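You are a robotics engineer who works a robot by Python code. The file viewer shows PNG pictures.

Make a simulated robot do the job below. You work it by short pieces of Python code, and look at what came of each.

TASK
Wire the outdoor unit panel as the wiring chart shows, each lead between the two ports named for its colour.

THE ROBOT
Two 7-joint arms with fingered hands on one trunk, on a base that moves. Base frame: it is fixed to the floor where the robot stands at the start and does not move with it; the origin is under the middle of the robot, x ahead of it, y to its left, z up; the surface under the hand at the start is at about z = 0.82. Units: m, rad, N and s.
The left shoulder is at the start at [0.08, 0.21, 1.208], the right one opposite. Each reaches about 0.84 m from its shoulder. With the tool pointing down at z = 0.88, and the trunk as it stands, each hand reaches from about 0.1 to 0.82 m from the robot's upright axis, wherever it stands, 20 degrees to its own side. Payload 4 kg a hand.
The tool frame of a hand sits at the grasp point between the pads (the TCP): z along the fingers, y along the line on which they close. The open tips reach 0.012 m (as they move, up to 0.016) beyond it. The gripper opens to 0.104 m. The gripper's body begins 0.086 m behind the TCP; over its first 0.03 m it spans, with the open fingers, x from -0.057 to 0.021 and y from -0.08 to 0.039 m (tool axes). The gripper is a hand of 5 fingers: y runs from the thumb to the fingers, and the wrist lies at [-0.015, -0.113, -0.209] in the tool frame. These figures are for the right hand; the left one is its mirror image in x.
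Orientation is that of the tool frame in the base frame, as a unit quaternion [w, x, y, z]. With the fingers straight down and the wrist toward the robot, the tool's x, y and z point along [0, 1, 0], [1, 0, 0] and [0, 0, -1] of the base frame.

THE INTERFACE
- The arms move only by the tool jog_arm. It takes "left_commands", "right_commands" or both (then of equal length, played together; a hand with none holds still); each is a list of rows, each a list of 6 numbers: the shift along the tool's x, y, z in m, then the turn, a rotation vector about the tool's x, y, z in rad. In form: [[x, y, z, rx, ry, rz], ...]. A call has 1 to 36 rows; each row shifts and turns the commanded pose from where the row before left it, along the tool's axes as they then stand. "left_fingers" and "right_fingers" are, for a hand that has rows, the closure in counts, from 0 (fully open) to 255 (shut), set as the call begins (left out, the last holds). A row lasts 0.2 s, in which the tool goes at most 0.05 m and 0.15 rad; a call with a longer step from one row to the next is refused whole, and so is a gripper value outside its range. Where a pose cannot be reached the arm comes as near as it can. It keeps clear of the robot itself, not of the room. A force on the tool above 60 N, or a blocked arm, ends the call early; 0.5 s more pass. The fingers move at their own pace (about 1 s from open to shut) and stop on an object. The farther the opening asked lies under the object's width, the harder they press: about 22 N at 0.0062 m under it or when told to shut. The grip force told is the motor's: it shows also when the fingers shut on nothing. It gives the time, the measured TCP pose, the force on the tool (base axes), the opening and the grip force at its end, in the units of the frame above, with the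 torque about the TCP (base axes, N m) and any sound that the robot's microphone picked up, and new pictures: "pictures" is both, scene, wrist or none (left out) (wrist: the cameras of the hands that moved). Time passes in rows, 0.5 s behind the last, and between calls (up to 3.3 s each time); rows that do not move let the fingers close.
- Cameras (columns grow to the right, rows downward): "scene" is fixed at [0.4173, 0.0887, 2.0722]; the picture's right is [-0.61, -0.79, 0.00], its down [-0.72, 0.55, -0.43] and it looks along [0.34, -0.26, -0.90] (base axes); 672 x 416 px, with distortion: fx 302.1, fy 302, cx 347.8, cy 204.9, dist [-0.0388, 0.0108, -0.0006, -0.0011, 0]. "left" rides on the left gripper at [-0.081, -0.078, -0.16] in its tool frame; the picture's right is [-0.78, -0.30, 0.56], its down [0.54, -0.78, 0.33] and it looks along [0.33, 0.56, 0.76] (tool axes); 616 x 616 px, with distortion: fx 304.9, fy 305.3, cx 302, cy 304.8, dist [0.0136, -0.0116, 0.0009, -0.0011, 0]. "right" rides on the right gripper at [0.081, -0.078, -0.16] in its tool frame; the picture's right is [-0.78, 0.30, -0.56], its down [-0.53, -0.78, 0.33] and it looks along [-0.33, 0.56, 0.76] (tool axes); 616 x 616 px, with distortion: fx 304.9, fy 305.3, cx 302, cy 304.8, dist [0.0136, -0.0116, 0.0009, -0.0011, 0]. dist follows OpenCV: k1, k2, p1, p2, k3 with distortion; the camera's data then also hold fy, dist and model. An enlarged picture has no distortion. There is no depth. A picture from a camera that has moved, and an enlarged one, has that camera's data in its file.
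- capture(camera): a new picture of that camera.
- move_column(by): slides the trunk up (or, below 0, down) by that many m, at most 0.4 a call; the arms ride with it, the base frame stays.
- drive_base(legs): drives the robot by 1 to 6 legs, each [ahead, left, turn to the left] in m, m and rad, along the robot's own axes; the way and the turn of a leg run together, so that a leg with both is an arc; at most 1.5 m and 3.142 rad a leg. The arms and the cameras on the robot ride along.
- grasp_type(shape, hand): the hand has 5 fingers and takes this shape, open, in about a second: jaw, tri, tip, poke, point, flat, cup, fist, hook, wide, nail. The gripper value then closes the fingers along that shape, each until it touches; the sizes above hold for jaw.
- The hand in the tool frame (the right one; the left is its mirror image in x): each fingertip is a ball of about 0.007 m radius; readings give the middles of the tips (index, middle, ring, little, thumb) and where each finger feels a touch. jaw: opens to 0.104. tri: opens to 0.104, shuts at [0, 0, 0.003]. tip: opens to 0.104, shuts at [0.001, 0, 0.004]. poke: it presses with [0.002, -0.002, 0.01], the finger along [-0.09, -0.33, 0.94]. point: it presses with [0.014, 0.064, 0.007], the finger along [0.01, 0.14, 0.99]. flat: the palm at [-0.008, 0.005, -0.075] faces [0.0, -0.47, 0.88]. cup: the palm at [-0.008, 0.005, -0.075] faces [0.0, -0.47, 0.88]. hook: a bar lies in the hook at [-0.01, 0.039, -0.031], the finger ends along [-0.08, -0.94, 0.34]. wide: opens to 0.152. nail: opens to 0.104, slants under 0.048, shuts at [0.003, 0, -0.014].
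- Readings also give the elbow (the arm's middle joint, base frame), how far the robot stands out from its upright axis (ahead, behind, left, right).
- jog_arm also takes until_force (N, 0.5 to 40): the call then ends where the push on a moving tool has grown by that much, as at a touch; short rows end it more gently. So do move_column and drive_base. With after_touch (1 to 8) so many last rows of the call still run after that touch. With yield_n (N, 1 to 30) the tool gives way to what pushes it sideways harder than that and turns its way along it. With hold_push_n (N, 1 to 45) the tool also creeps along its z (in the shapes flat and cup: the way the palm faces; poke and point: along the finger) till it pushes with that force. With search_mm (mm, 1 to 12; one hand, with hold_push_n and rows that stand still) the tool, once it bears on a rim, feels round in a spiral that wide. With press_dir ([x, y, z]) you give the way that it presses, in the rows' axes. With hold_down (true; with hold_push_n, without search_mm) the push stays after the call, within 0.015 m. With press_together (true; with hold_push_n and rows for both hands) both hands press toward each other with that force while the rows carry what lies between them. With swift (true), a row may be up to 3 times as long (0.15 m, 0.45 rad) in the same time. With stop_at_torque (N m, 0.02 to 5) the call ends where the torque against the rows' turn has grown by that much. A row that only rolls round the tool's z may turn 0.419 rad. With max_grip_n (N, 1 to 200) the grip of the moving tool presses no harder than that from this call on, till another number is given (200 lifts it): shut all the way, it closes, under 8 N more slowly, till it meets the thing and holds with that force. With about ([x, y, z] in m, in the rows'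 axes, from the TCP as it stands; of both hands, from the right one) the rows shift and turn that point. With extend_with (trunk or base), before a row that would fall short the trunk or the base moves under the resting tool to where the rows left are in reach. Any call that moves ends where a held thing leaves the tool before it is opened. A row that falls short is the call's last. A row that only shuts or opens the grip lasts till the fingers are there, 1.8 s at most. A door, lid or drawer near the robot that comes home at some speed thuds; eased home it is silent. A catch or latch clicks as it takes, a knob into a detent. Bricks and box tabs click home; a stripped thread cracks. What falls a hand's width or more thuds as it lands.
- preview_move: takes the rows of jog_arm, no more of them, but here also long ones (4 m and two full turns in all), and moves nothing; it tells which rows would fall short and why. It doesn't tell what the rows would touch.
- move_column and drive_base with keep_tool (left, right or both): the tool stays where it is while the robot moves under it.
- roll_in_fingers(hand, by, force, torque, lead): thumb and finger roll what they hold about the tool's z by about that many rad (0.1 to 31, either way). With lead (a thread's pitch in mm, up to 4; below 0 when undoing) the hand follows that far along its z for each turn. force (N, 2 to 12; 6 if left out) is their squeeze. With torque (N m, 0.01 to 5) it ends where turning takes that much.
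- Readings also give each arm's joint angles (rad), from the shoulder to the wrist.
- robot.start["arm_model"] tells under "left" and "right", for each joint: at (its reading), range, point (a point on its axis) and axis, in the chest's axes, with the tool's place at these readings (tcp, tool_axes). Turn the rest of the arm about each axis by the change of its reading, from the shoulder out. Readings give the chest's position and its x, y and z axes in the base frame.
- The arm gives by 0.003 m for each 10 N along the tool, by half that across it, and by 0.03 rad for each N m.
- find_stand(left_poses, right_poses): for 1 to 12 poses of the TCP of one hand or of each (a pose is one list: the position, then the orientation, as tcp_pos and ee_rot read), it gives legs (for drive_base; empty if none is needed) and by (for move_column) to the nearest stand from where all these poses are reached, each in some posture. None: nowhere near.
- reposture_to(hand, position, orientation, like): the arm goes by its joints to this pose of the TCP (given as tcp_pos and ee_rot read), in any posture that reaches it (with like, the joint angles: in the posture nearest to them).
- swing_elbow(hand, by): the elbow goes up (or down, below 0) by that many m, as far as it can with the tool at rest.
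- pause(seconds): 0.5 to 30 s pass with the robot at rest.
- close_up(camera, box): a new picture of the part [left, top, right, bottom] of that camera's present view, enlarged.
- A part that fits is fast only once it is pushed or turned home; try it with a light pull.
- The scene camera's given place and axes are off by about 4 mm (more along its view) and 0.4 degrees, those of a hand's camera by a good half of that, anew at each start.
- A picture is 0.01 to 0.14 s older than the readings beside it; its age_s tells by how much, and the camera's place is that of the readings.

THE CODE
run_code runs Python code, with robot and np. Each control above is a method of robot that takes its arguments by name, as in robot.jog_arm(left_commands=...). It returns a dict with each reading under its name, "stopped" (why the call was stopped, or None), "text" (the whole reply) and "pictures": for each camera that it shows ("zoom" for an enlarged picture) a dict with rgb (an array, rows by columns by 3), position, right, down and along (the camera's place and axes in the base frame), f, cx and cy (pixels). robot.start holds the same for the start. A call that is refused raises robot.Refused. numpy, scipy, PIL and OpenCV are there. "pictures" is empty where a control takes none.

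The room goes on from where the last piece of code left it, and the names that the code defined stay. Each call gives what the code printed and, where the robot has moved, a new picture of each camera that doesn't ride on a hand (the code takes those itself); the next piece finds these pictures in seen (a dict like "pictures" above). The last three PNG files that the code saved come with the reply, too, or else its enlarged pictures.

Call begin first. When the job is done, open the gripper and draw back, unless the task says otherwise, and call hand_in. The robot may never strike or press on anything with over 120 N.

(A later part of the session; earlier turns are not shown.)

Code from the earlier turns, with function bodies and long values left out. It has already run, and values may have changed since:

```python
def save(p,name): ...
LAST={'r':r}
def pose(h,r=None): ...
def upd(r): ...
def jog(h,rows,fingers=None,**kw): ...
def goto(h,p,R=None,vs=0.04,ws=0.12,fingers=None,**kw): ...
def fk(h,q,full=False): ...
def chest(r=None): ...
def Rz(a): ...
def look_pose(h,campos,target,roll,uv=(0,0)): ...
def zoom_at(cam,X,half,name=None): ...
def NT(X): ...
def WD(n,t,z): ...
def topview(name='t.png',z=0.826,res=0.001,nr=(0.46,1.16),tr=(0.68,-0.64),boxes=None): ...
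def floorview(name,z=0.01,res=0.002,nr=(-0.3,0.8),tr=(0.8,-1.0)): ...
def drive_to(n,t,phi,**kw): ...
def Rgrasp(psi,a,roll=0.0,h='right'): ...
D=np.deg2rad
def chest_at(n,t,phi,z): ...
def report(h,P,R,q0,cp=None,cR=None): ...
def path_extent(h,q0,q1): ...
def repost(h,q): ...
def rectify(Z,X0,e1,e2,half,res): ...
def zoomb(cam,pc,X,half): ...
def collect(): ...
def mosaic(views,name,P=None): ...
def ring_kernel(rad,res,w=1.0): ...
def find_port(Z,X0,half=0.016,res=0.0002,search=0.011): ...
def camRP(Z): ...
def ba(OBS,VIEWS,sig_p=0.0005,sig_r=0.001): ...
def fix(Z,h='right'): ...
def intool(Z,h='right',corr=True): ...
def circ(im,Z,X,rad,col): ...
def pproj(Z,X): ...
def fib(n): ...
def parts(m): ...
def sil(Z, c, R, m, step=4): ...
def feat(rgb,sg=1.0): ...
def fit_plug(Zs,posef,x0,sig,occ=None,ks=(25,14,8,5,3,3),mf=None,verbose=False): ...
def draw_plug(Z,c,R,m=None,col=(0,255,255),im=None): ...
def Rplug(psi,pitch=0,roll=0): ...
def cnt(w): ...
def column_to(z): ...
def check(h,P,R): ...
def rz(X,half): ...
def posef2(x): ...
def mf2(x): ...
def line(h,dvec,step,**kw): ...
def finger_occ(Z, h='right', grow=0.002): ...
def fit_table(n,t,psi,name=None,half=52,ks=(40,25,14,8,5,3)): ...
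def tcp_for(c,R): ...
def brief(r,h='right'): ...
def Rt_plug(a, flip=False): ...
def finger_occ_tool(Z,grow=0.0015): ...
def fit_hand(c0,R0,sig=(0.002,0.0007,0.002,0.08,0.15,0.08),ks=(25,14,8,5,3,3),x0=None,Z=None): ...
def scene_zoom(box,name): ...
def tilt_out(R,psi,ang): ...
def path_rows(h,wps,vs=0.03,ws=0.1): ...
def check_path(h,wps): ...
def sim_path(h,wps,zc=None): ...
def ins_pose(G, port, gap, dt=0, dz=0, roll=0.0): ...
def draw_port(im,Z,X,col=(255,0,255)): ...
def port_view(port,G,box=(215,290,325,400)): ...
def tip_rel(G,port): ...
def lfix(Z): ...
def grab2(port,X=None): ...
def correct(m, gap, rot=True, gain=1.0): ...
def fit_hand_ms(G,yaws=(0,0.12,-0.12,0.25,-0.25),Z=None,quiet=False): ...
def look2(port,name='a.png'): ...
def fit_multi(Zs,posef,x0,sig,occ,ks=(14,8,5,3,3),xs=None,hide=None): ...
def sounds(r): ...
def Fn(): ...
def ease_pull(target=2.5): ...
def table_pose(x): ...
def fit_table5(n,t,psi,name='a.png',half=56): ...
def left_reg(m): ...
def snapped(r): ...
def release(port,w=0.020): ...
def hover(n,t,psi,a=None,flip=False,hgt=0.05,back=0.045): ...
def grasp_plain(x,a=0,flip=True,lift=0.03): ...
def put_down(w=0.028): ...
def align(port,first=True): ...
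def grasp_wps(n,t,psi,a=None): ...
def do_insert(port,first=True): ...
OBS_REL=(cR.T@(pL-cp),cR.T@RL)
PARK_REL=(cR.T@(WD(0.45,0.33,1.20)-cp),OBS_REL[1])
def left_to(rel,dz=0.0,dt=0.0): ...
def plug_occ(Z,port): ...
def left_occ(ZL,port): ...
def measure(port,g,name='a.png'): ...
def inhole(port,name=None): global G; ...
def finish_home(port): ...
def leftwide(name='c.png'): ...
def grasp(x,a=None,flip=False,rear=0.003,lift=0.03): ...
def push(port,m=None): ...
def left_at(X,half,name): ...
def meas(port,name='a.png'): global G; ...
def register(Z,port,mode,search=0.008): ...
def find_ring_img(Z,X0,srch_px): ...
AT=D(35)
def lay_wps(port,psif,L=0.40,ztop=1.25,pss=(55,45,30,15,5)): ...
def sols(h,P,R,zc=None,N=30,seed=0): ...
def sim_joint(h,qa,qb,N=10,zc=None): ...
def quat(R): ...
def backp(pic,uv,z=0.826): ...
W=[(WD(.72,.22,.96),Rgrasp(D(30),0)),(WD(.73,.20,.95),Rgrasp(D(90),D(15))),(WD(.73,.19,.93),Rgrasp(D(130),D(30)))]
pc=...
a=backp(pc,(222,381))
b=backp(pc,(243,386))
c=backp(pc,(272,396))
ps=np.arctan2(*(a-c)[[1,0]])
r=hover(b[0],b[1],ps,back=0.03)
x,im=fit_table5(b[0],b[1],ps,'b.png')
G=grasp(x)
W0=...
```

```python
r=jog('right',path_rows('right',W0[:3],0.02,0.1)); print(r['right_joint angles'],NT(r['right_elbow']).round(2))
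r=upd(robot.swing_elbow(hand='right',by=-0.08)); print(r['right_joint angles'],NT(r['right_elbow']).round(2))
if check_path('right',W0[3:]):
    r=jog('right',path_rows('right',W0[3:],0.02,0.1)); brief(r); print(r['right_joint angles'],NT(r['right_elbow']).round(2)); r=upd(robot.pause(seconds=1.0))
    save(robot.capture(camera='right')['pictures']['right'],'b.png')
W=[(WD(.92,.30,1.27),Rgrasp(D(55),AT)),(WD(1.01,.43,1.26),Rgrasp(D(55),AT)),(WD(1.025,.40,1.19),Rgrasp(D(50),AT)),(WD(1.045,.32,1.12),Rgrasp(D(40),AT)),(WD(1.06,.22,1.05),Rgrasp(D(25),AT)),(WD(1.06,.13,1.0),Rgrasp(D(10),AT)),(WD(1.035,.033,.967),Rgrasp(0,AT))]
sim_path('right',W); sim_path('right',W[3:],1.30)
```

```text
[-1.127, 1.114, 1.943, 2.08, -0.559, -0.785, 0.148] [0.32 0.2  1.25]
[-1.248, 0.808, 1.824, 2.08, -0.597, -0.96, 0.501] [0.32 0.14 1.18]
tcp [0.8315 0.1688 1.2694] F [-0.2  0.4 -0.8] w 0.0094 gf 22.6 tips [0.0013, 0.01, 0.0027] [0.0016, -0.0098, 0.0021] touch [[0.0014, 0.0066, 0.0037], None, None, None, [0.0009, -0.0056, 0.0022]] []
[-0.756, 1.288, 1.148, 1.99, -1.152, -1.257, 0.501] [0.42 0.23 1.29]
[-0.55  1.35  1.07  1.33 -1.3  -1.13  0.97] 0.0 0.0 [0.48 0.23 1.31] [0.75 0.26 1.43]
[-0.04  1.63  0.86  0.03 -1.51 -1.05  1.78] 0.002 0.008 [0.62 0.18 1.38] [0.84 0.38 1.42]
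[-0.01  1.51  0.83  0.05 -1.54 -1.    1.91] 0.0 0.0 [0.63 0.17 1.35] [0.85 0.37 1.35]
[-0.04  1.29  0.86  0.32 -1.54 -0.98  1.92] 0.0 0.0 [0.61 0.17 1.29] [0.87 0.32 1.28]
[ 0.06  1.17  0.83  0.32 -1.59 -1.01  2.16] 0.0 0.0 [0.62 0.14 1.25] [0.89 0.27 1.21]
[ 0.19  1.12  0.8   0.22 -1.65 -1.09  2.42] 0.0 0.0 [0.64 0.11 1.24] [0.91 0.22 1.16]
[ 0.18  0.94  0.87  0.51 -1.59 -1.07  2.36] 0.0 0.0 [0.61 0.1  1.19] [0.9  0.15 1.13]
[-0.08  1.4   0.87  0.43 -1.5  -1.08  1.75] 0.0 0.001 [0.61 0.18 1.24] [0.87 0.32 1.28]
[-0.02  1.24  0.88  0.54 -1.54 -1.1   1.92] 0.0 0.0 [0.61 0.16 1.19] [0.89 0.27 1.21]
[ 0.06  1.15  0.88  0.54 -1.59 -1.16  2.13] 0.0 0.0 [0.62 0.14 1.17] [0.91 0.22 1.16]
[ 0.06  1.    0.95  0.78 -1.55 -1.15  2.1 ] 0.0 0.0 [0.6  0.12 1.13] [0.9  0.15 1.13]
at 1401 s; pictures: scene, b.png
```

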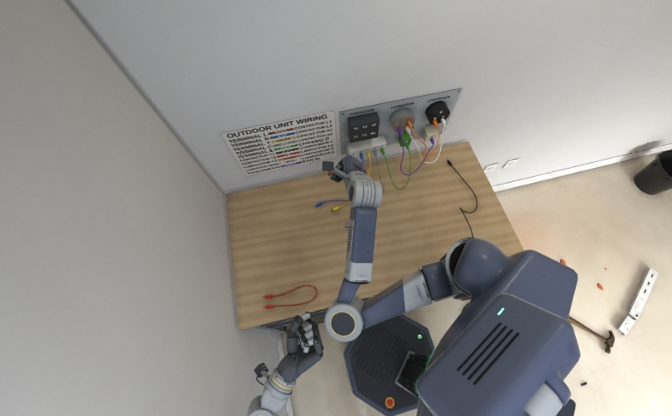

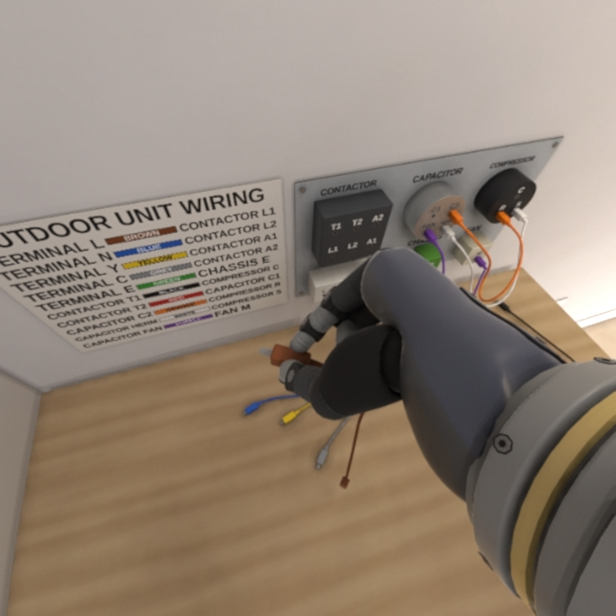

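```python
W=[(WD(.92,.30,1.27),Rgrasp(D(60),AT)),(WD(1.025,.405,1.26),Rgrasp(D(68),AT)),(WD(1.04,.385,1.19),Rgrasp(D(62),AT)),(WD(1.055,.31,1.12),Rgrasp(D(48),AT)),(WD(1.065,.21,1.05),Rgrasp(D(28),AT)),(WD(1.06,.13,1.0),Rgrasp(D(10),AT)),(WD(1.035,.033,.967),Rgrasp(0,AT))]
sim_path('right',W)
if check_path('right',W[:4]):
    r=jog('right',path_rows('right',W[:2],0.025,0.1)); r=upd(robot.pause(seconds=2.0)); print(r['right_joint angles'],NT(r['right_elbow']).round(2))
    r=jog('right',path_rows('right',W[2:4],0.015,0.1)); brief(r); print(r['right_joint angles'],NT(r['right_elbow']).round(2))
    save(robot.capture(camera='right')['pictures']['right'],'a.png')
```

```text
[-0.55  1.36  1.11  1.36 -1.22 -1.11  0.82] 0.0 0.0 [0.48 0.24 1.31] [0.76 0.24 1.43]
[-0.09  1.54  1.03  0.4  -1.31 -0.92  1.2 ] 0.0 0.0 [0.61 0.19 1.36] [0.87 0.32 1.42]
[-0.05  1.42  0.99  0.36 -1.36 -0.84  1.39] 0.0 0.0 [0.61 0.18 1.33] [0.88 0.32 1.35]
[-0.05  1.26  0.96  0.48 -1.44 -0.84  1.62] 0.0 0.0 [0.61 0.17 1.28] [0.88 0.29 1.28]
[ 0.04  1.13  0.89  0.43 -1.57 -0.94  2.03] 0.0 0.0 [0.62 0.14 1.24] [0.89 0.25 1.21]
[ 0.19  1.12  0.82  0.22 -1.67 -1.08  2.42] 0.0 0.0 [0.64 0.11 1.24] [0.91 0.22 1.16]
[ 0.17  0.94  0.89  0.51 -1.61 -1.07  2.36] 0.0 0.0 [0.61 0.1  1.19] [0.9  0.15 1.13]
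[-0.103, 1.532, 1.014, 0.433, -1.29, -0.932, 1.185] [0.61 0.19 1.36]
tcp [1.0551 0.3108 1.1215] F [-0.4  0.5  0.4] w 0.0094 gf 22.3 tips [0.0018, 0.0105, 0.0034] [0.0016, -0.0098, 0.0021] touch [[0.0012, 0.0059, 0.0026], None, None, None, [0.0008, -0.0062, 0.0025]] []
[-0.072, 1.248, 0.958, 0.525, -1.412, -0.853, 1.587] [0.6  0.17 1.27]
at 1411 s; pictures: scene, a.png
```

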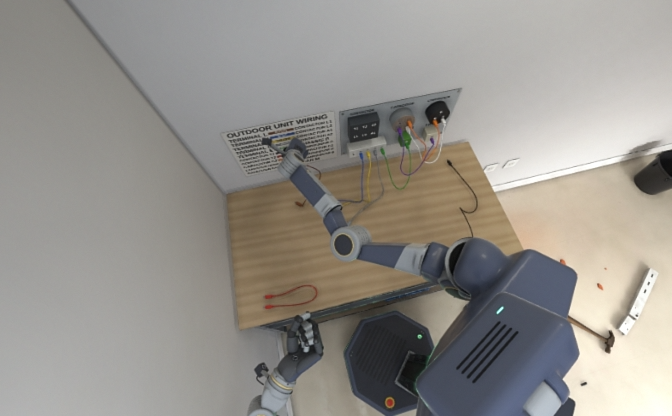

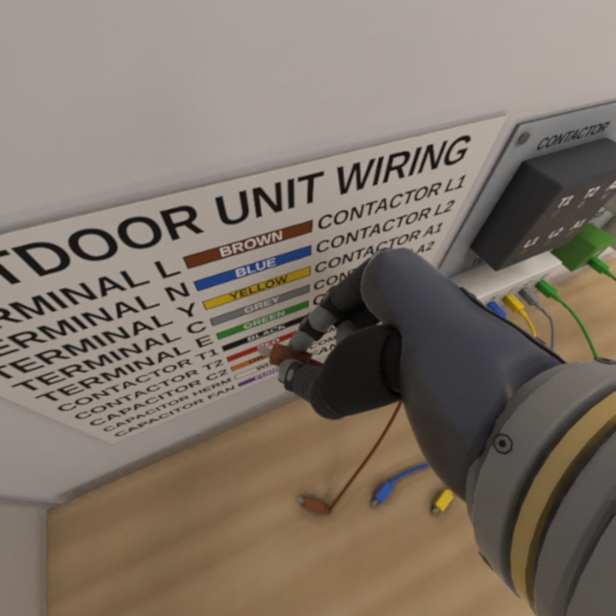

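```python
r=upd(robot.move_column(by=-0.07,keep_tool='right')); print(r['stopped'],r['right_joint angles'],chest()[0][2])
r=jog('right',path_rows('right',W[4:6],0.015,0.1)); brief(r)
save(robot.capture(camera='right')['pictures']['right'],'a.png')
r=upd(robot.move_column(by=1.25-chest()[0][2],keep_tool='right')); print(r['stopped'],r['right_joint angles'],NT(r['right_elbow']).round(2),chest()[0][2])
r=goto('right',*W[6],vs=0.015); brief(r)
left_to(OBS_REL,dz=0.0)
scene_zoom([290,140,420,250],'c.png')
leftwide('b.png')
```

```text
None [-0.106, 1.36, 1.005, 0.597, -1.426, -0.944, 1.464] 1.3129
tcp [1.0609 0.1293 1.0004] F [ 0.1 -0.4 -0.6] w 0.0094 gf 21.9 tips [0.0018, 0.0105, 0.0034] [0.0016, -0.0098, 0.0021] touch [[0.0018, 0.0049, 0.0033], None, None, None, [0.0006, -0.0055, 0.0014]] []
None [0.002, 1.213, 0.953, 0.677, -1.62, -1.192, 1.977] [0.62 0.16 1.13] 1.2488
tcp [1.0353 0.0323 0.966 ] F [ 0.3 -0.3 -0.3] w 0.0094 gf 22.2 tips [0.0018, 0.0105, 0.0034] [0.0016, -0.01, 0.0024] touch [[0.0013, 0.0059, 0.0025], None, None, None, [0.0021, -0.0057, 0.0015]] []
left at [0.806 0.311 1.119] elbow [0.32 0.4  1.08] [-0.138, 1.016, -0.885, 0.621, -0.532, 1.033, -1.018]
at 1425 s; pictures: scene, a.png, c.png, b.png
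```

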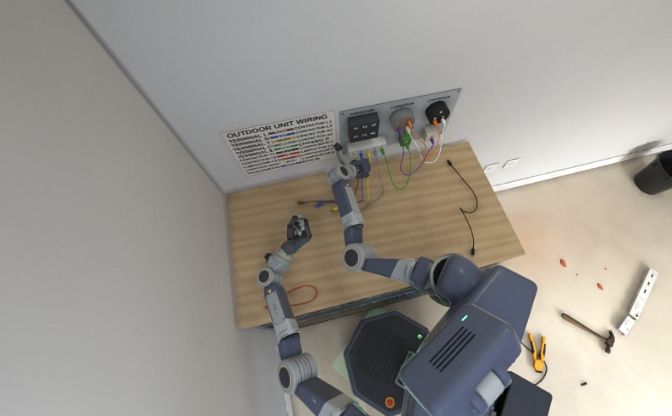

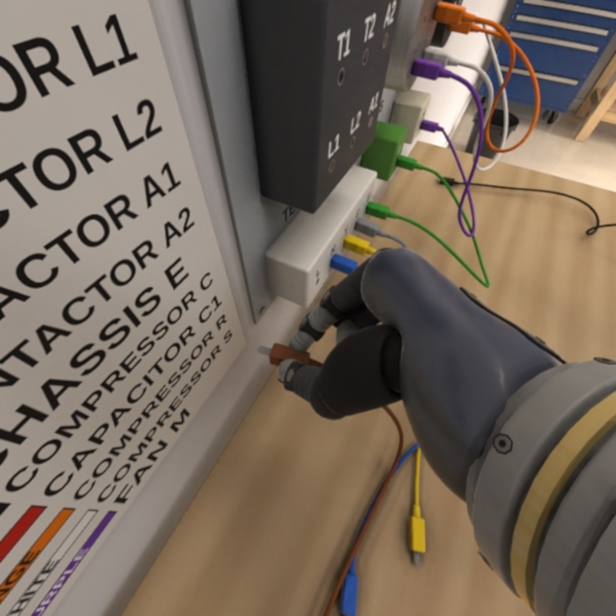

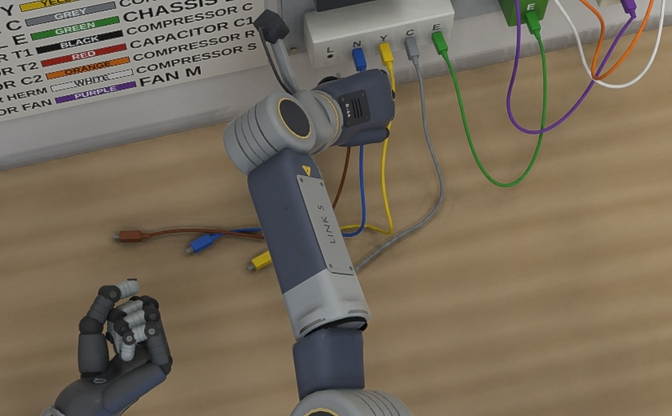

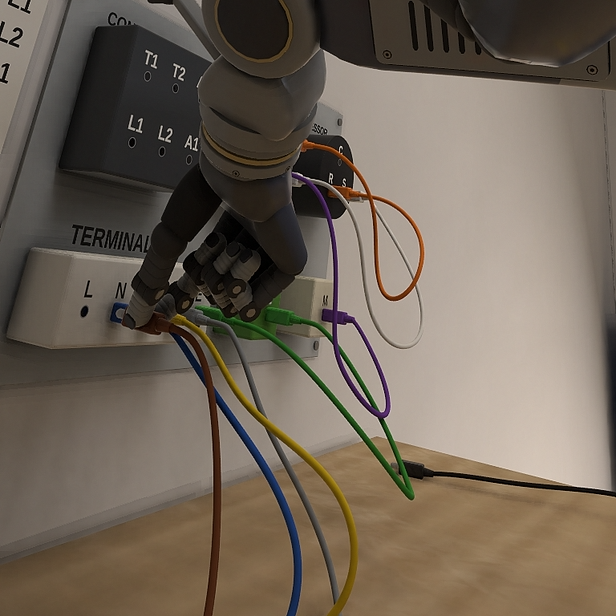

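```python
m=align('tL')
if m is not None:
    save(m['im'],'b.png')
    ok=push('tL',m); print(ok)
    if ok: release('tL',w=0.017)
```

```text
tL tip n,t,z [-17.5   1.4   1.5] yaw,pitch [-1.9  3.2] q 0.81 ringR 0.80/0.3 ringL 0.86/0.8 c_tool [3.2 0.8 6.8]
tL tip n,t,z [-7.2 -0.6  0.8] yaw,pitch [-0.3  0.3] q 0.86 ringR 0.66/1.6 ringL 0.84/0.0 c_tool [3.3 0.7 6.6]
tL tip n,t,z [-5.8  2.3 -1.9] yaw,pitch [ 6.8 -1.1] q 0.86 ringR 0.66/1.1 ringL 0.83/0.1 c_tool [1.9 0.8 6.7]
tL tip n,t,z [-3.9  0.8 -0.3] yaw,pitch [1.1 0.1] q 0.90 ringR 0.60/0.2 ringL 0.72/0.1 c_tool [2.3 0.6 7.3]
tL tip n,t,z [-4.2 -0.3 -0.4] yaw,pitch [ 0.2 -0. ] q 0.85 ringR 0.62/0.5 ringL 0.83/0.3 c_tool [2.5 0.3 6.8]
STOPPED: stopped in row 11 (right hand): the force on the tool changed by as much as was asked; the commanded pose now lies on the row's line, as far along as the tool got
 depth 2.3 lat -0.1 -1.2 yaw,pitch,roll [-2.6 -1.3 -1. ] q 0.90 F [ 0.1  0.3 -0.9] gf 22.5 []
 depth 2.4 lat -0.3 -0.4 yaw,pitch,roll [-2.  -0.5 -0.8] q 0.87 F [-3.3  0.2  0. ] gf 21.8 []
 depth 2.0 lat 0.1 0.6 yaw,pitch,roll [ 1.6  0.  -1.8] q 0.89 F [-4.9  1.   0.2] gf 22.3 []
 depth 3.6 lat -0.4 -0.0 yaw,pitch,roll [ 2.5 -1.3 -2.6] q 0.86 F [-7.7 -0.   1.1] gf 22.3 []
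 SNAP [-8.4  0.9  1.9]
 home F [-12.3  -0.4   0.1]
True
pull F [ 3.3  0.7 -0.4] steps 4 tcp [1.0712 0.0355 0.9647]
tcp [1.0715 0.0347 0.9642] F [-0.6  0.3  0.5] w 0.0173 gf 0.1 tips [0.0007, 0.016, 0.0042] [-0.0007, -0.0181, 0.003] touch None []
pulled back mm 4.1 []
at 1456 s; pictures: scene, b.png, a.png
```

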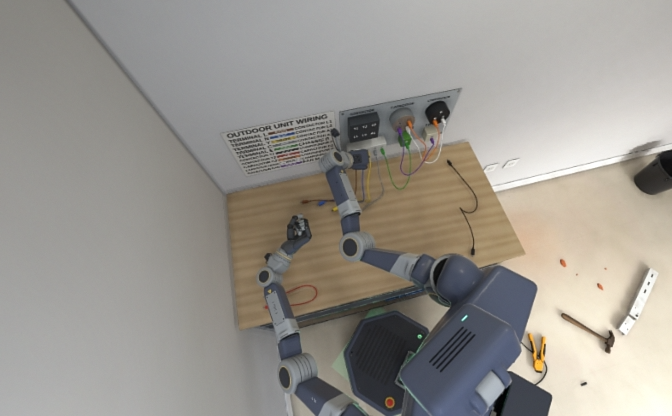

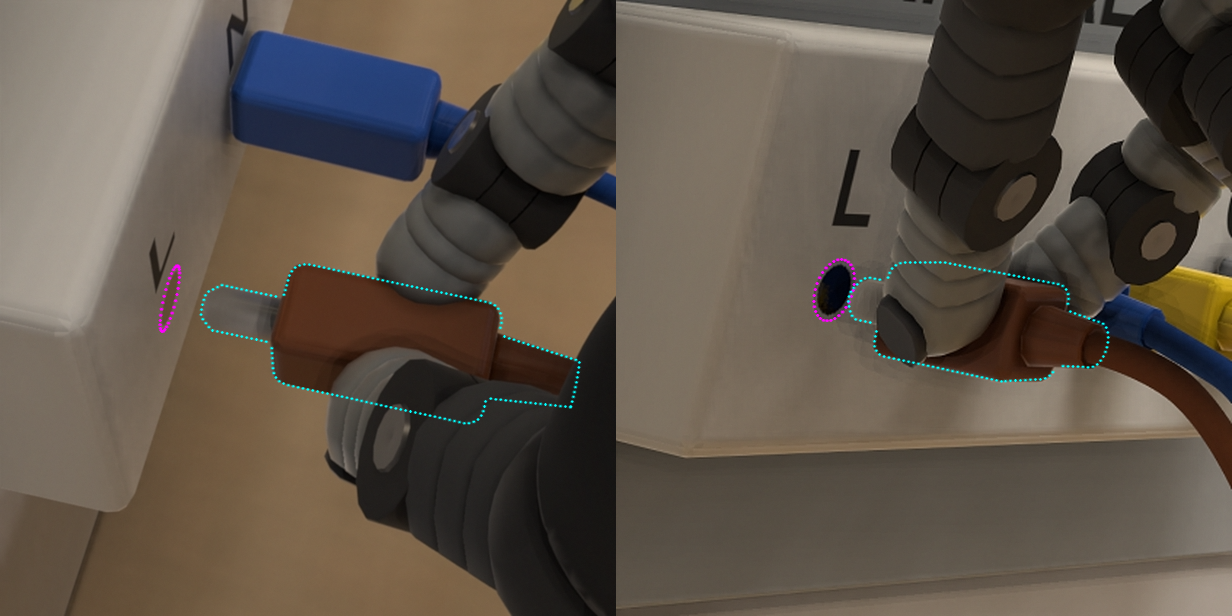

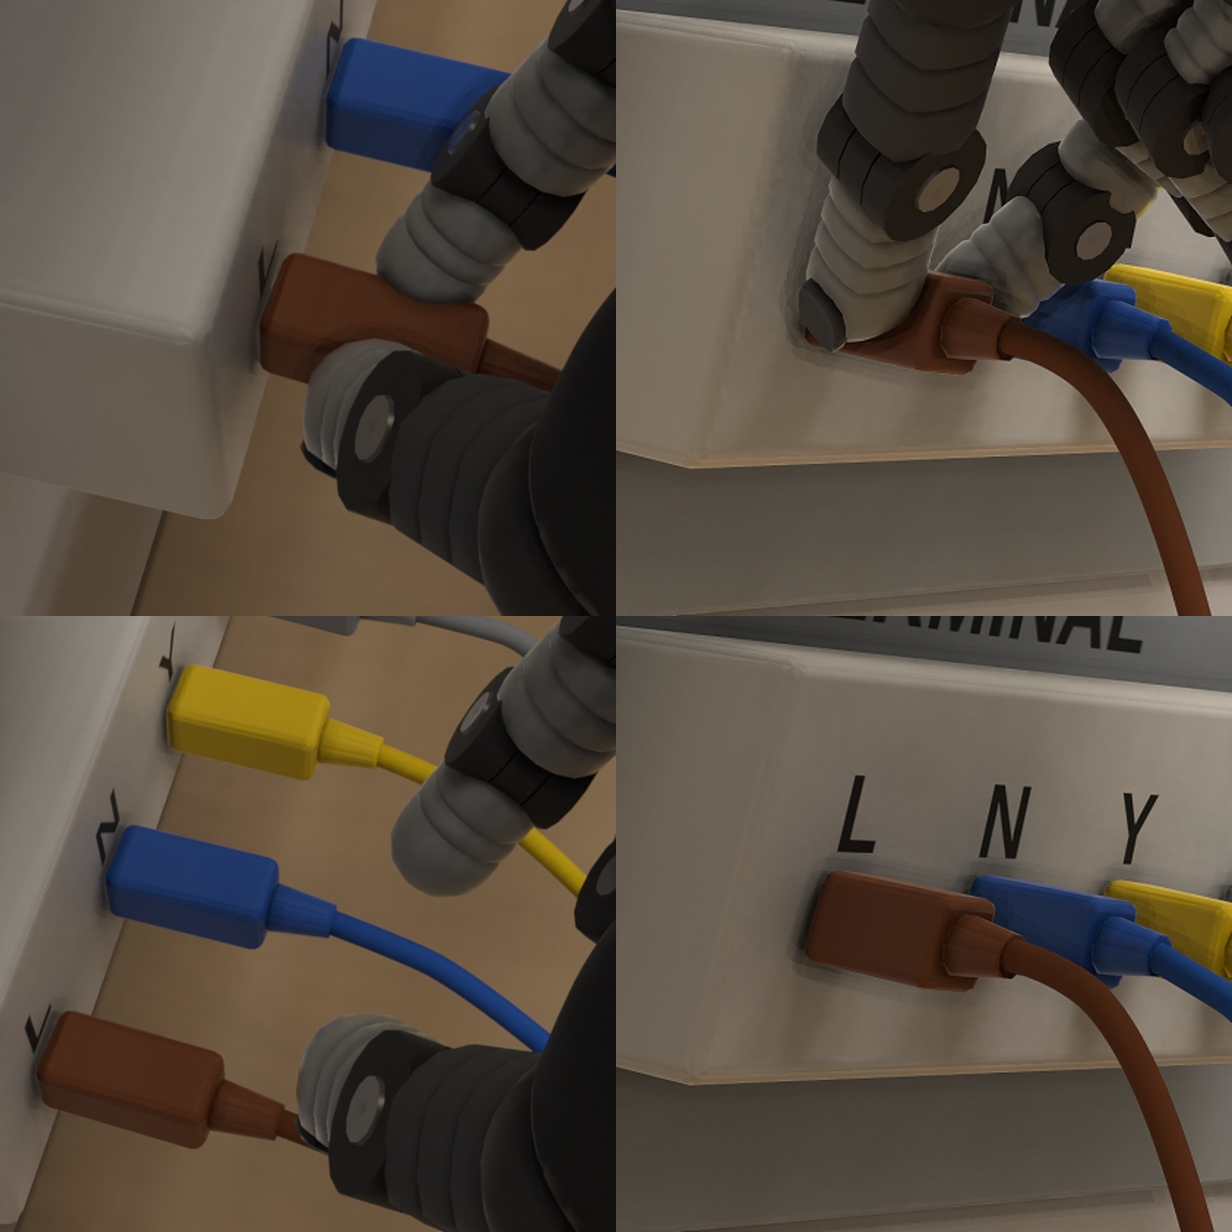

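```python
r=goto('right',WD(0.96,0.03,1.10),Rgrasp(D(10),D(35)),vs=0.025)
left_to(PARK_REL)
column_to(1.33)
r=goto('right',WD(0.78,0.42,1.08),Rgrasp(D(70),D(20))); print(r['right_joint angles'])
o=topview('t.png',nr=(0.75,1.12),tr=(0.40,-0.20),res=0.0005)
save(robot.capture(camera='right')['pictures']['right'],'a.png')
```

```text
left at [0.45  0.33  1.199] elbow [0.01 0.37 1.  ] [1.417, 0.604, -1.475, 2.032, -0.845, 1.187, -0.368]
[-0.777, 1.07, 0.929, 1.161, -1.234, -1.267, 1.162]
at 1468 s; pictures: scene, t.png, a.png
```

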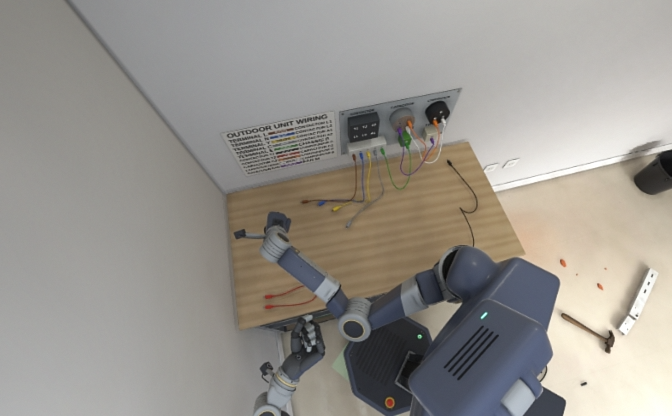

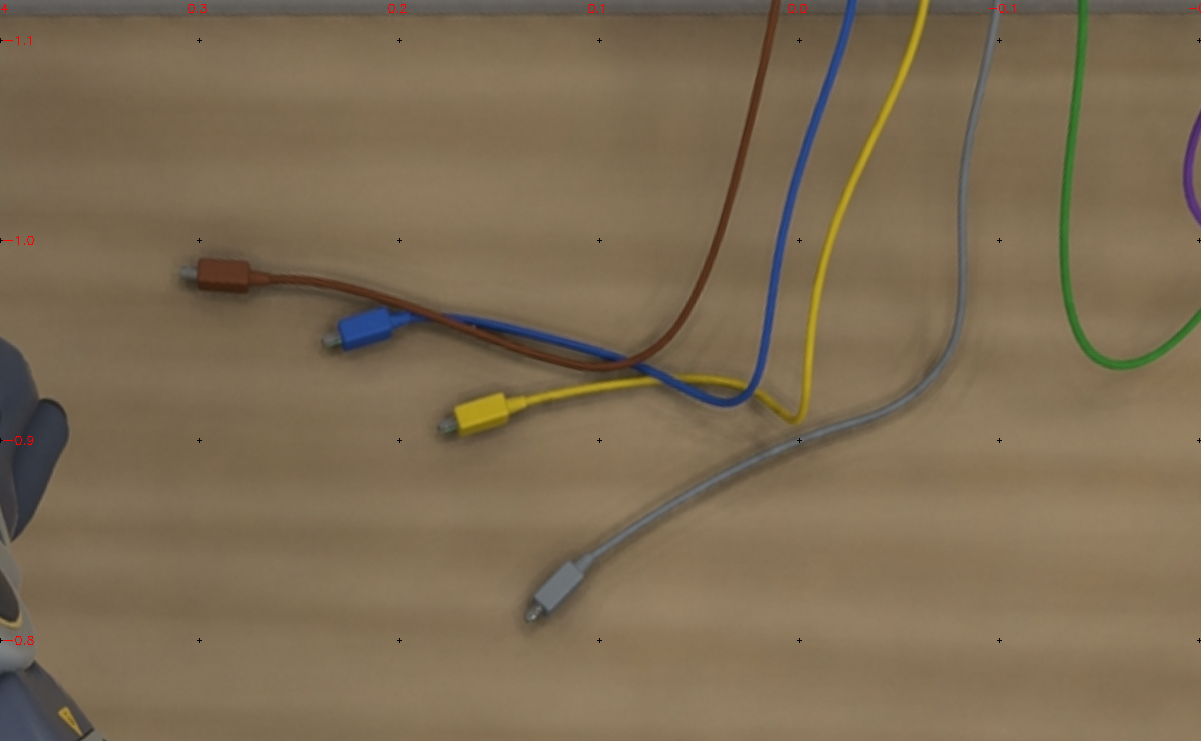

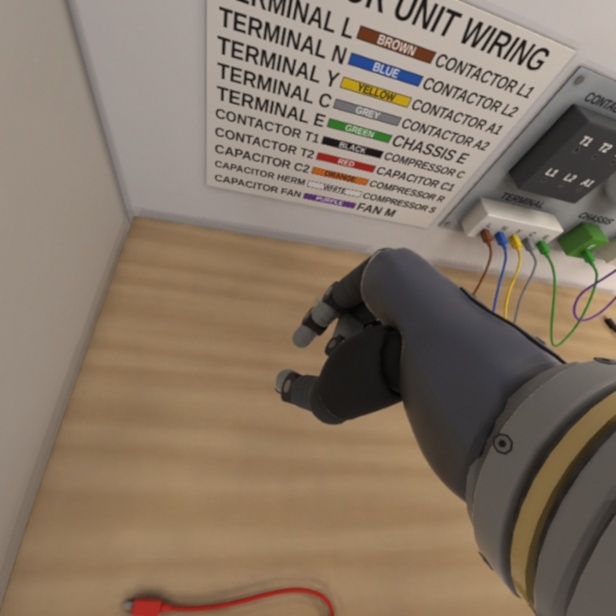

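```python
r=goto('right',WD(0.86,0.20,1.0),Rgrasp(D(90),D(30))); print(r['right_joint angles'])
sim_path('right',grasp_wps(.917,.161,D(105)))
r=hover(.917,.161,D(105),back=0.025)
x,im=fit_table5(.917,.161,D(105),'b.png'); print(x)
save(robot.capture(camera='right')['pictures']['right'],'c.png')
```

```text
[-0.487, 0.62, 1.25, 1.658, -0.099, -1.182, 0.063]
[ 0.2   0.72  1.22  0.99  0.2  -1.19 -0.68] 0.0 0.0 [0.58 0.07 1.1 ] [ 0.85 -0.04  1.05]
[ 0.15  0.68  1.24  0.83  0.25 -0.99 -0.73] 0.0 0.0 [0.57 0.07 1.09] [0.84 0.   0.99]
q [0.152, 0.656, 1.14, 1.028, 0.269, -1.157, -0.6] elbow [0.56 0.07 1.09]
flat fit [0.918  0.1609] 106.0 q 0.96 | free [0.9179 0.1608] [105.9  -0.6  -2. ] q 0.97
[0.918  0.1609 1.8494]
at 1472 s; pictures: scene, b.png, c.png
```

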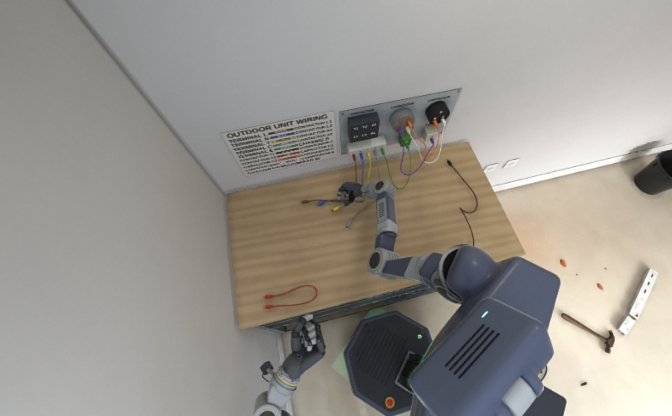

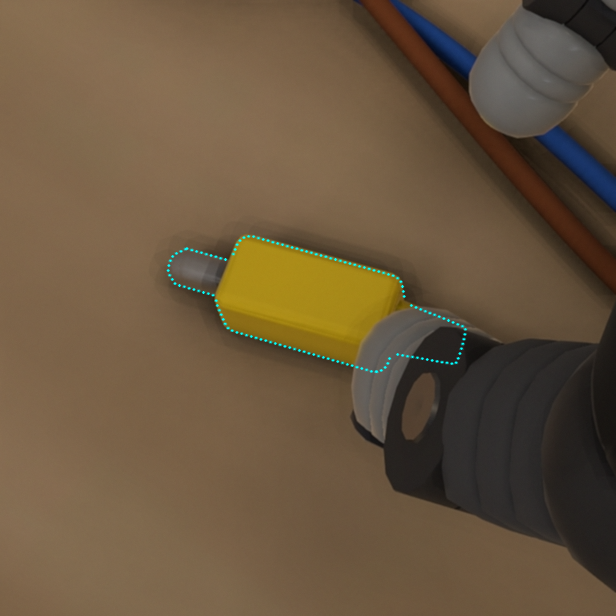

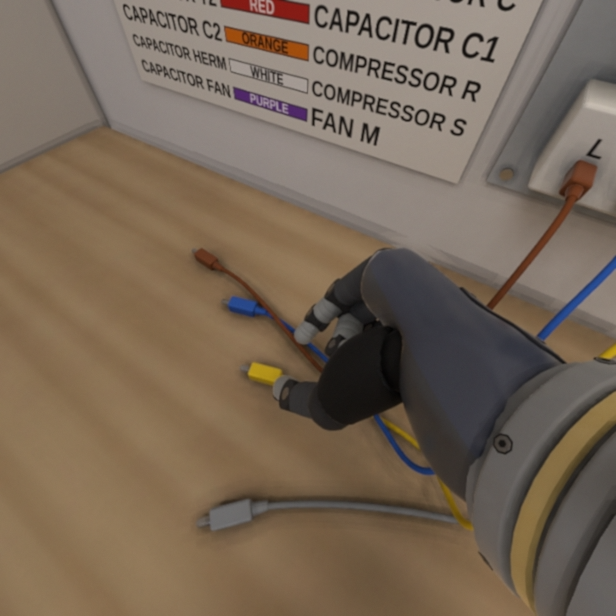

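```python
G=grasp(x,lift=0.02); print(G is not None, LAST['r']['right_joint angles'])
if G is not None and LAST['r']['right_gripper_force']>18:
    W=[(WD(.87,.14,.86),Rgrasp(D(110),AT)),(WD(.82,.09,.88),Rgrasp(D(110),AT))]
    sim_path('right',W)
    if check_path('right',W):
        r=jog('right',path_rows('right',W,0.012,0.1)); brief(r); print(r['right_joint angles'])
        save(robot.capture(camera='right')['pictures']['right'],'b.png')
```

```text
STOPPED: stopped in row 7 (right hand): the force on the tool changed by as much as was asked; the commanded pose now lies on the row's line, as far along as the tool got
tcp [0.92   0.1572 0.8318] F [-0.8 -0.  -0.3] w 0.0249 gf 0.1 tips [0.0, 0.0187, 0.0042] [0.0003, -0.021, 0.0033] touch None []
before closing: ahead of pinch 3.0 side -1.1 dpsi 0.3 q 0.90
tcp [0.9197 0.1579 0.8523] F [-0.4 -0.1 -0.3] w 0.0094 gf 9.7 tips [0.0007, 0.01, 0.0046] [0.0004, -0.0121, 0.0011] touch [[0.0007, 0.0062, 0.0027], None, None, None, [0.0005, -0.0065, 0.0037]] []
hand: c [0.9 1.  9.1] roll,pitch(dn),yaw [-0.  -1.8  2.4] q 0.83
True [0.131, 0.654, 1.159, 0.929, 0.291, -1.058, -0.661]
at 1481 s; pictures: scene, a.png
```

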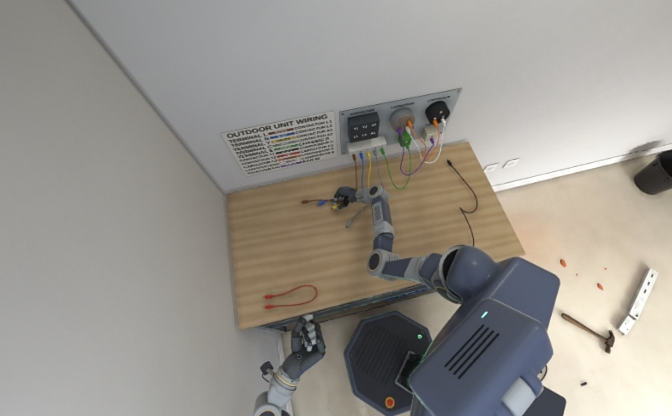

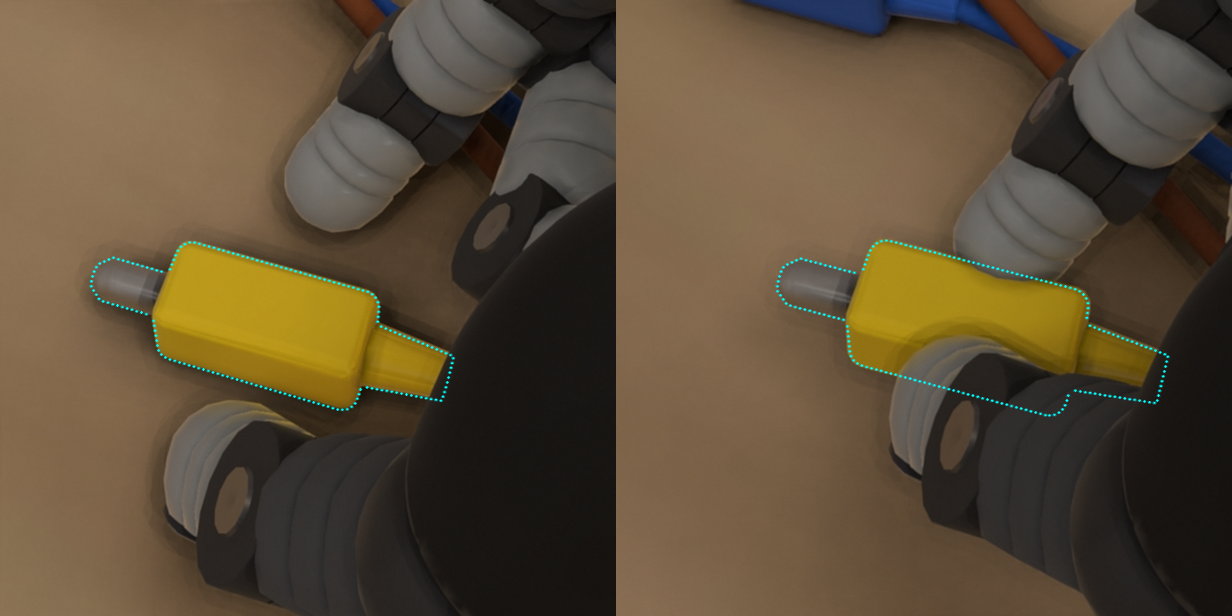

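```python
def regrip(tries=3,lift=0.02):
    global G
    for k in range(tries):
        p,R=pose('right')
        if p[2]>0.839: r=goto('right',[p[0],p[1],0.837],R,vs=0.01)
        r=line('right',[0,0,-0.008],0.001,until_force=2.0)
        r=line('right',[0,0,0.0008],0.001)
        r=jog('right',[[0]*6]*4,fingers=cnt(0.028)); 
        r=line('right',[0,0,0.002],0.002)
        r=line('right',[0,0,-0.008],0.001,until_force=2.5)
        r=line('right',[0,0,0.001+0.0003*k],0.001); brief(r)
        r=jog('right',[[0]*6]*5,fingers=255); brief(r)
        if r['right_gripper_force']>18:
            r=line('right',[0,0,lift],0.008); r=upd(robot.pause(seconds=0.6)); brief(r)
            if r['right_gripper_force']>18: break
    g,im,qq=fit_hand_ms(G); save(im,'a.png'); G=g
    return LAST['r']['right_gripper_force']>18
print(regrip())
```

```text
STOPPED: stopped in row 8 (right hand): the force on the tool changed by as much as was asked; the commanded pose now lies on the row's line, as far along as the tool got
STOPPED: stopped in row 4 (right hand): the force on the tool changed by as much as was asked; the commanded pose now lies on the row's line, as far along as the tool got
tcp [0.9193 0.1565 0.8329] F [0.3 0.3 0. ] w 0.028 gf 0.1 tips [0.0002, 0.0213, 0.0049] [-0.0001, -0.0221, 0.0025] touch None []
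tcp [0.9198 0.1559 0.8336] F [ 0.4 -0.  -0.1] w 0.0059 gf 21.9 tips [0.001, 0.0093, 0.0042] [-0.0012, -0.0109, 0.0017] touch [[0.0012, 0.0057, 0.0042], None, None, None, [-0.0004, -0.0057, 0.0025]] []
tcp [0.9194 0.1563 0.8536] F [0.8 0.2 0.6] w 0.0066 gf 22.0 tips [0.001, 0.0093, 0.0042] [-0.0003, -0.011, 0.0026] touch [[0.0008, 0.0056, 0.0038], None, None, None, [0.0016, -0.0059, 0.0035]] []
hand: c [ 1.2  1.1 10.4] roll,pitch(dn),yaw [-1.3 -1.   5. ] q 0.82
True
at 1492 s; pictures: scene, a.png
```

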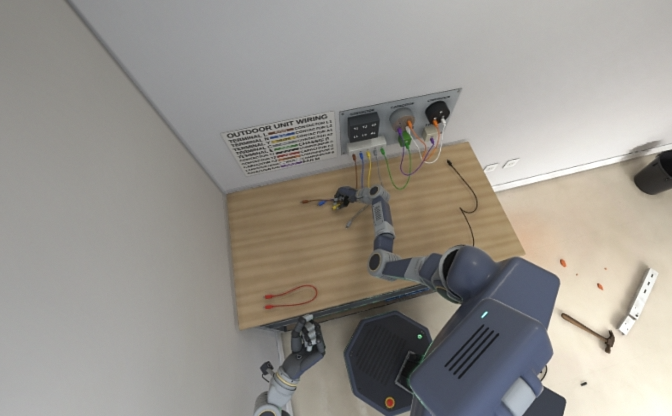

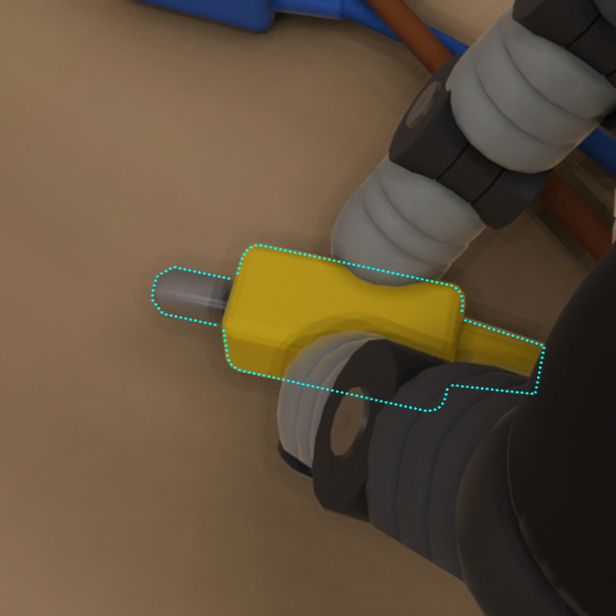

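```python
BACKOFF=0.001
W=[(WD(.87,.14,.86),Rgrasp(D(110),AT)),(WD(.81,.08,.88),Rgrasp(D(110),AT)),(WD(.80,.02,.95),Rgrasp(D(80),AT))]
sim_path('right',W)
if check_path('right',W):
    r=jog('right',path_rows('right',W,0.012,0.1)); brief(r); print(r['right_joint angles'])
    save(robot.capture(camera='right')['pictures']['right'],'b.png')
    scene_zoom([290,140,420,250],'c.png')
```

```text
[ 0.03  0.53  1.18  1.13  0.39 -1.2  -0.66] 0.0 0.0 [0.52 0.06 1.06] [ 0.81 -0.02  1.02]
[-0.12  0.3   1.29  1.43  0.56 -1.37 -0.6 ] 0.0 0.0 [0.47 0.03 1.04] [ 0.75 -0.08  1.04]
[-0.03 -0.18  0.87  1.89  0.57 -1.01  0.29] 0.0 0.0 [ 0.37 -0.09  1.04] [ 0.67 -0.09  1.11]
tcp [0.7994 0.0201 0.9523] F [-0.6  0.1 -0.4] w 0.0061 gf 21.2 tips [0.001, 0.0093, 0.0042] [0.0021, -0.0105, 0.0029] touch [[0.0009, 0.0059, 0.0037], None, None, None, [0.001, -0.006, 0.0034]] []
[-0.806, 0.339, 2.028, 1.894, 0.419, -1.257, -0.185]
at 1497 s; pictures: scene, b.png, c.png
```

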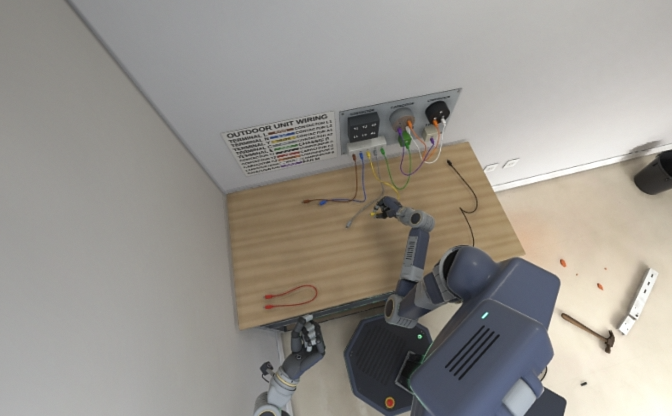

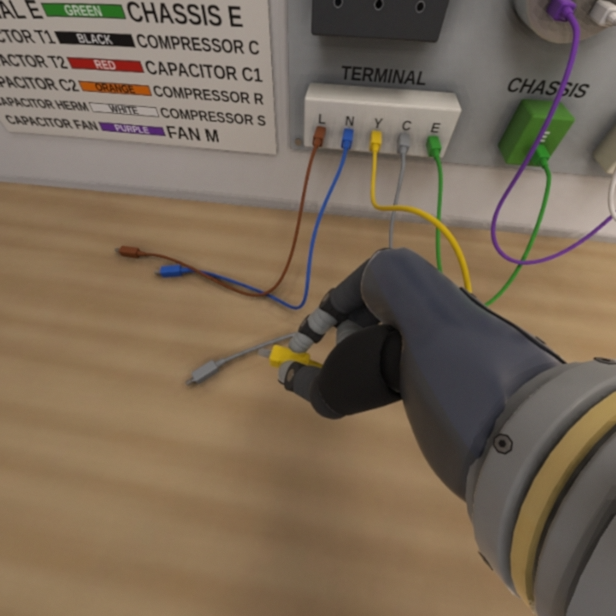

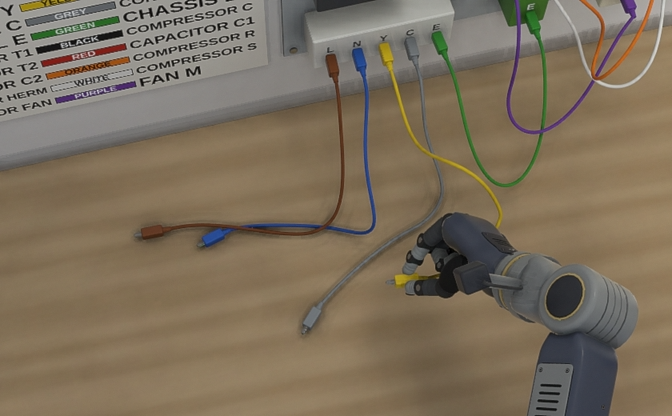

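```python
W=[(WD(.85,-.01,1.03),Rgrasp(D(40),AT)),(WD(.93,-.04,1.075),Rgrasp(D(10),AT)),(WD(1.02,-.047,1.077),Rgrasp(0,AT))]
sim_path('right',W)
if check_path('right',W):
    r=jog('right',path_rows('right',W,0.015,0.1)); brief(r); print(r['right_joint angles'])
    r=upd(robot.move_column(by=1.28-chest()[0][2],keep_tool='right')); print(r['stopped'],r['right_joint angles'],NT(r['right_elbow']).round(2),chest()[0][2])
    left_to(OBS_REL,dz=0.03)
    leftwide('b.png')
    save(robot.capture(camera='right')['pictures']['right'],'a.png')
```

```text
[-0.63  0.87  1.79  2.03 -0.46 -0.93  0.33] 0.0 0.0 [0.45 0.18 1.14] [ 0.68 -0.01  1.19]
[-0.34  1.02  1.39  1.67 -1.32 -0.96  1.24] 0.0 0.0 [0.52 0.19 1.17] [0.78 0.05 1.24]
[-0.01  1.12  1.21  1.16 -1.6  -1.05  1.67] 0.0 0.0 [0.6  0.15 1.19] [0.89 0.07 1.24]
tcp [ 1.0218 -0.0479  1.0766] F [-0.5  0.7 -0.3] w 0.0062 gf 22.1 tips [0.001, 0.0093, 0.0042] [-0.0027, -0.0107, 0.0027] touch [[0.0001, 0.006, 0.0039], None, None, None, [-0.0005, -0.0053, 0.0036]] []
[-0.038, 1.201, 1.342, 1.169, -1.719, -0.96, 1.667]
None [-0.044, 1.3, 1.314, 1.204, -1.756, -1.014, 1.587] [0.61 0.17 1.19] 1.2788
left at [0.807 0.311 1.177] elbow [0.32 0.41 1.12] [-0.12, 1.042, -0.874, 0.681, -0.571, 0.997, -0.942]
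at 1509 s; pictures: scene, b.png, a.png
```

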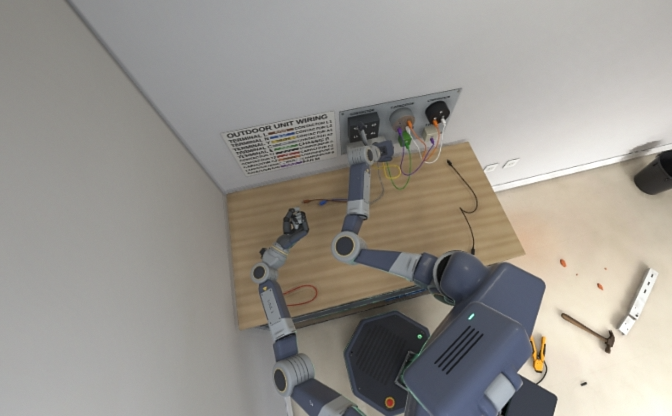

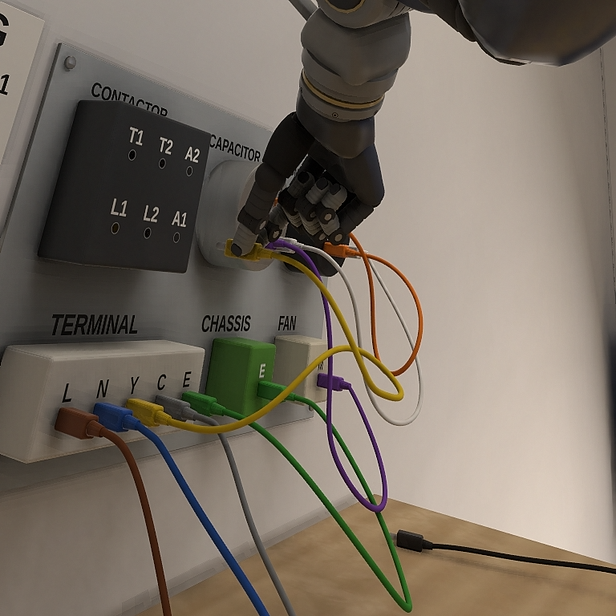

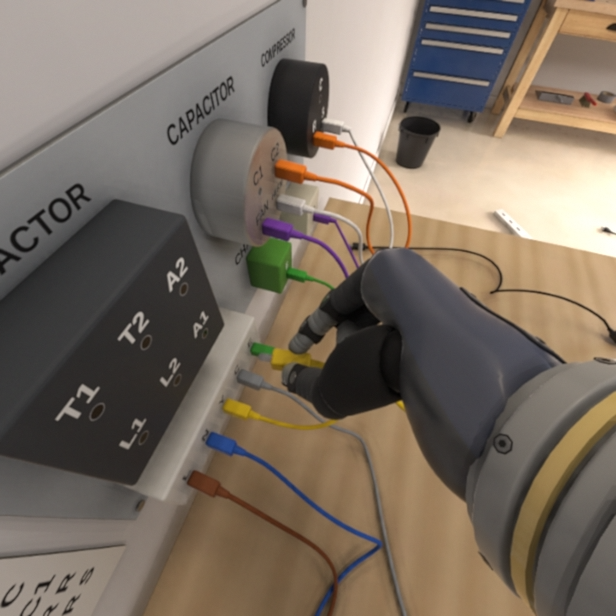

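```python
m=align('A1')
if m is not None: save(m['im'],'b.png')
else:
    mm=meas('A1'); save(mm['im'],'b.png')
```

```text
A1 tip n,t,z [-18.2   1.7   0.3] yaw,pitch [1.6 1.6] q 0.88 ringR 0.98/0.8 ringL 1.00/1.0 c_tool [ 1.8 -0.8  7.6]
A1 tip n,t,z [-7.4 -3.2  2. ] yaw,pitch [-10.3   1.1] q 0.77 ringR 0.68/0.7 ringL 1.00/0.1 c_tool [ 3.6 -0.8  7.9]
A1 tip n,t,z [-5.2  0.1  0.1] yaw,pitch [1.5 0.8] q 0.85 ringR 0.96/1.1 ringL 1.00/0.1 c_tool [ 2.9 -0.6  8.4]
at 1515 s; pictures: scene, a.png, b.png
```

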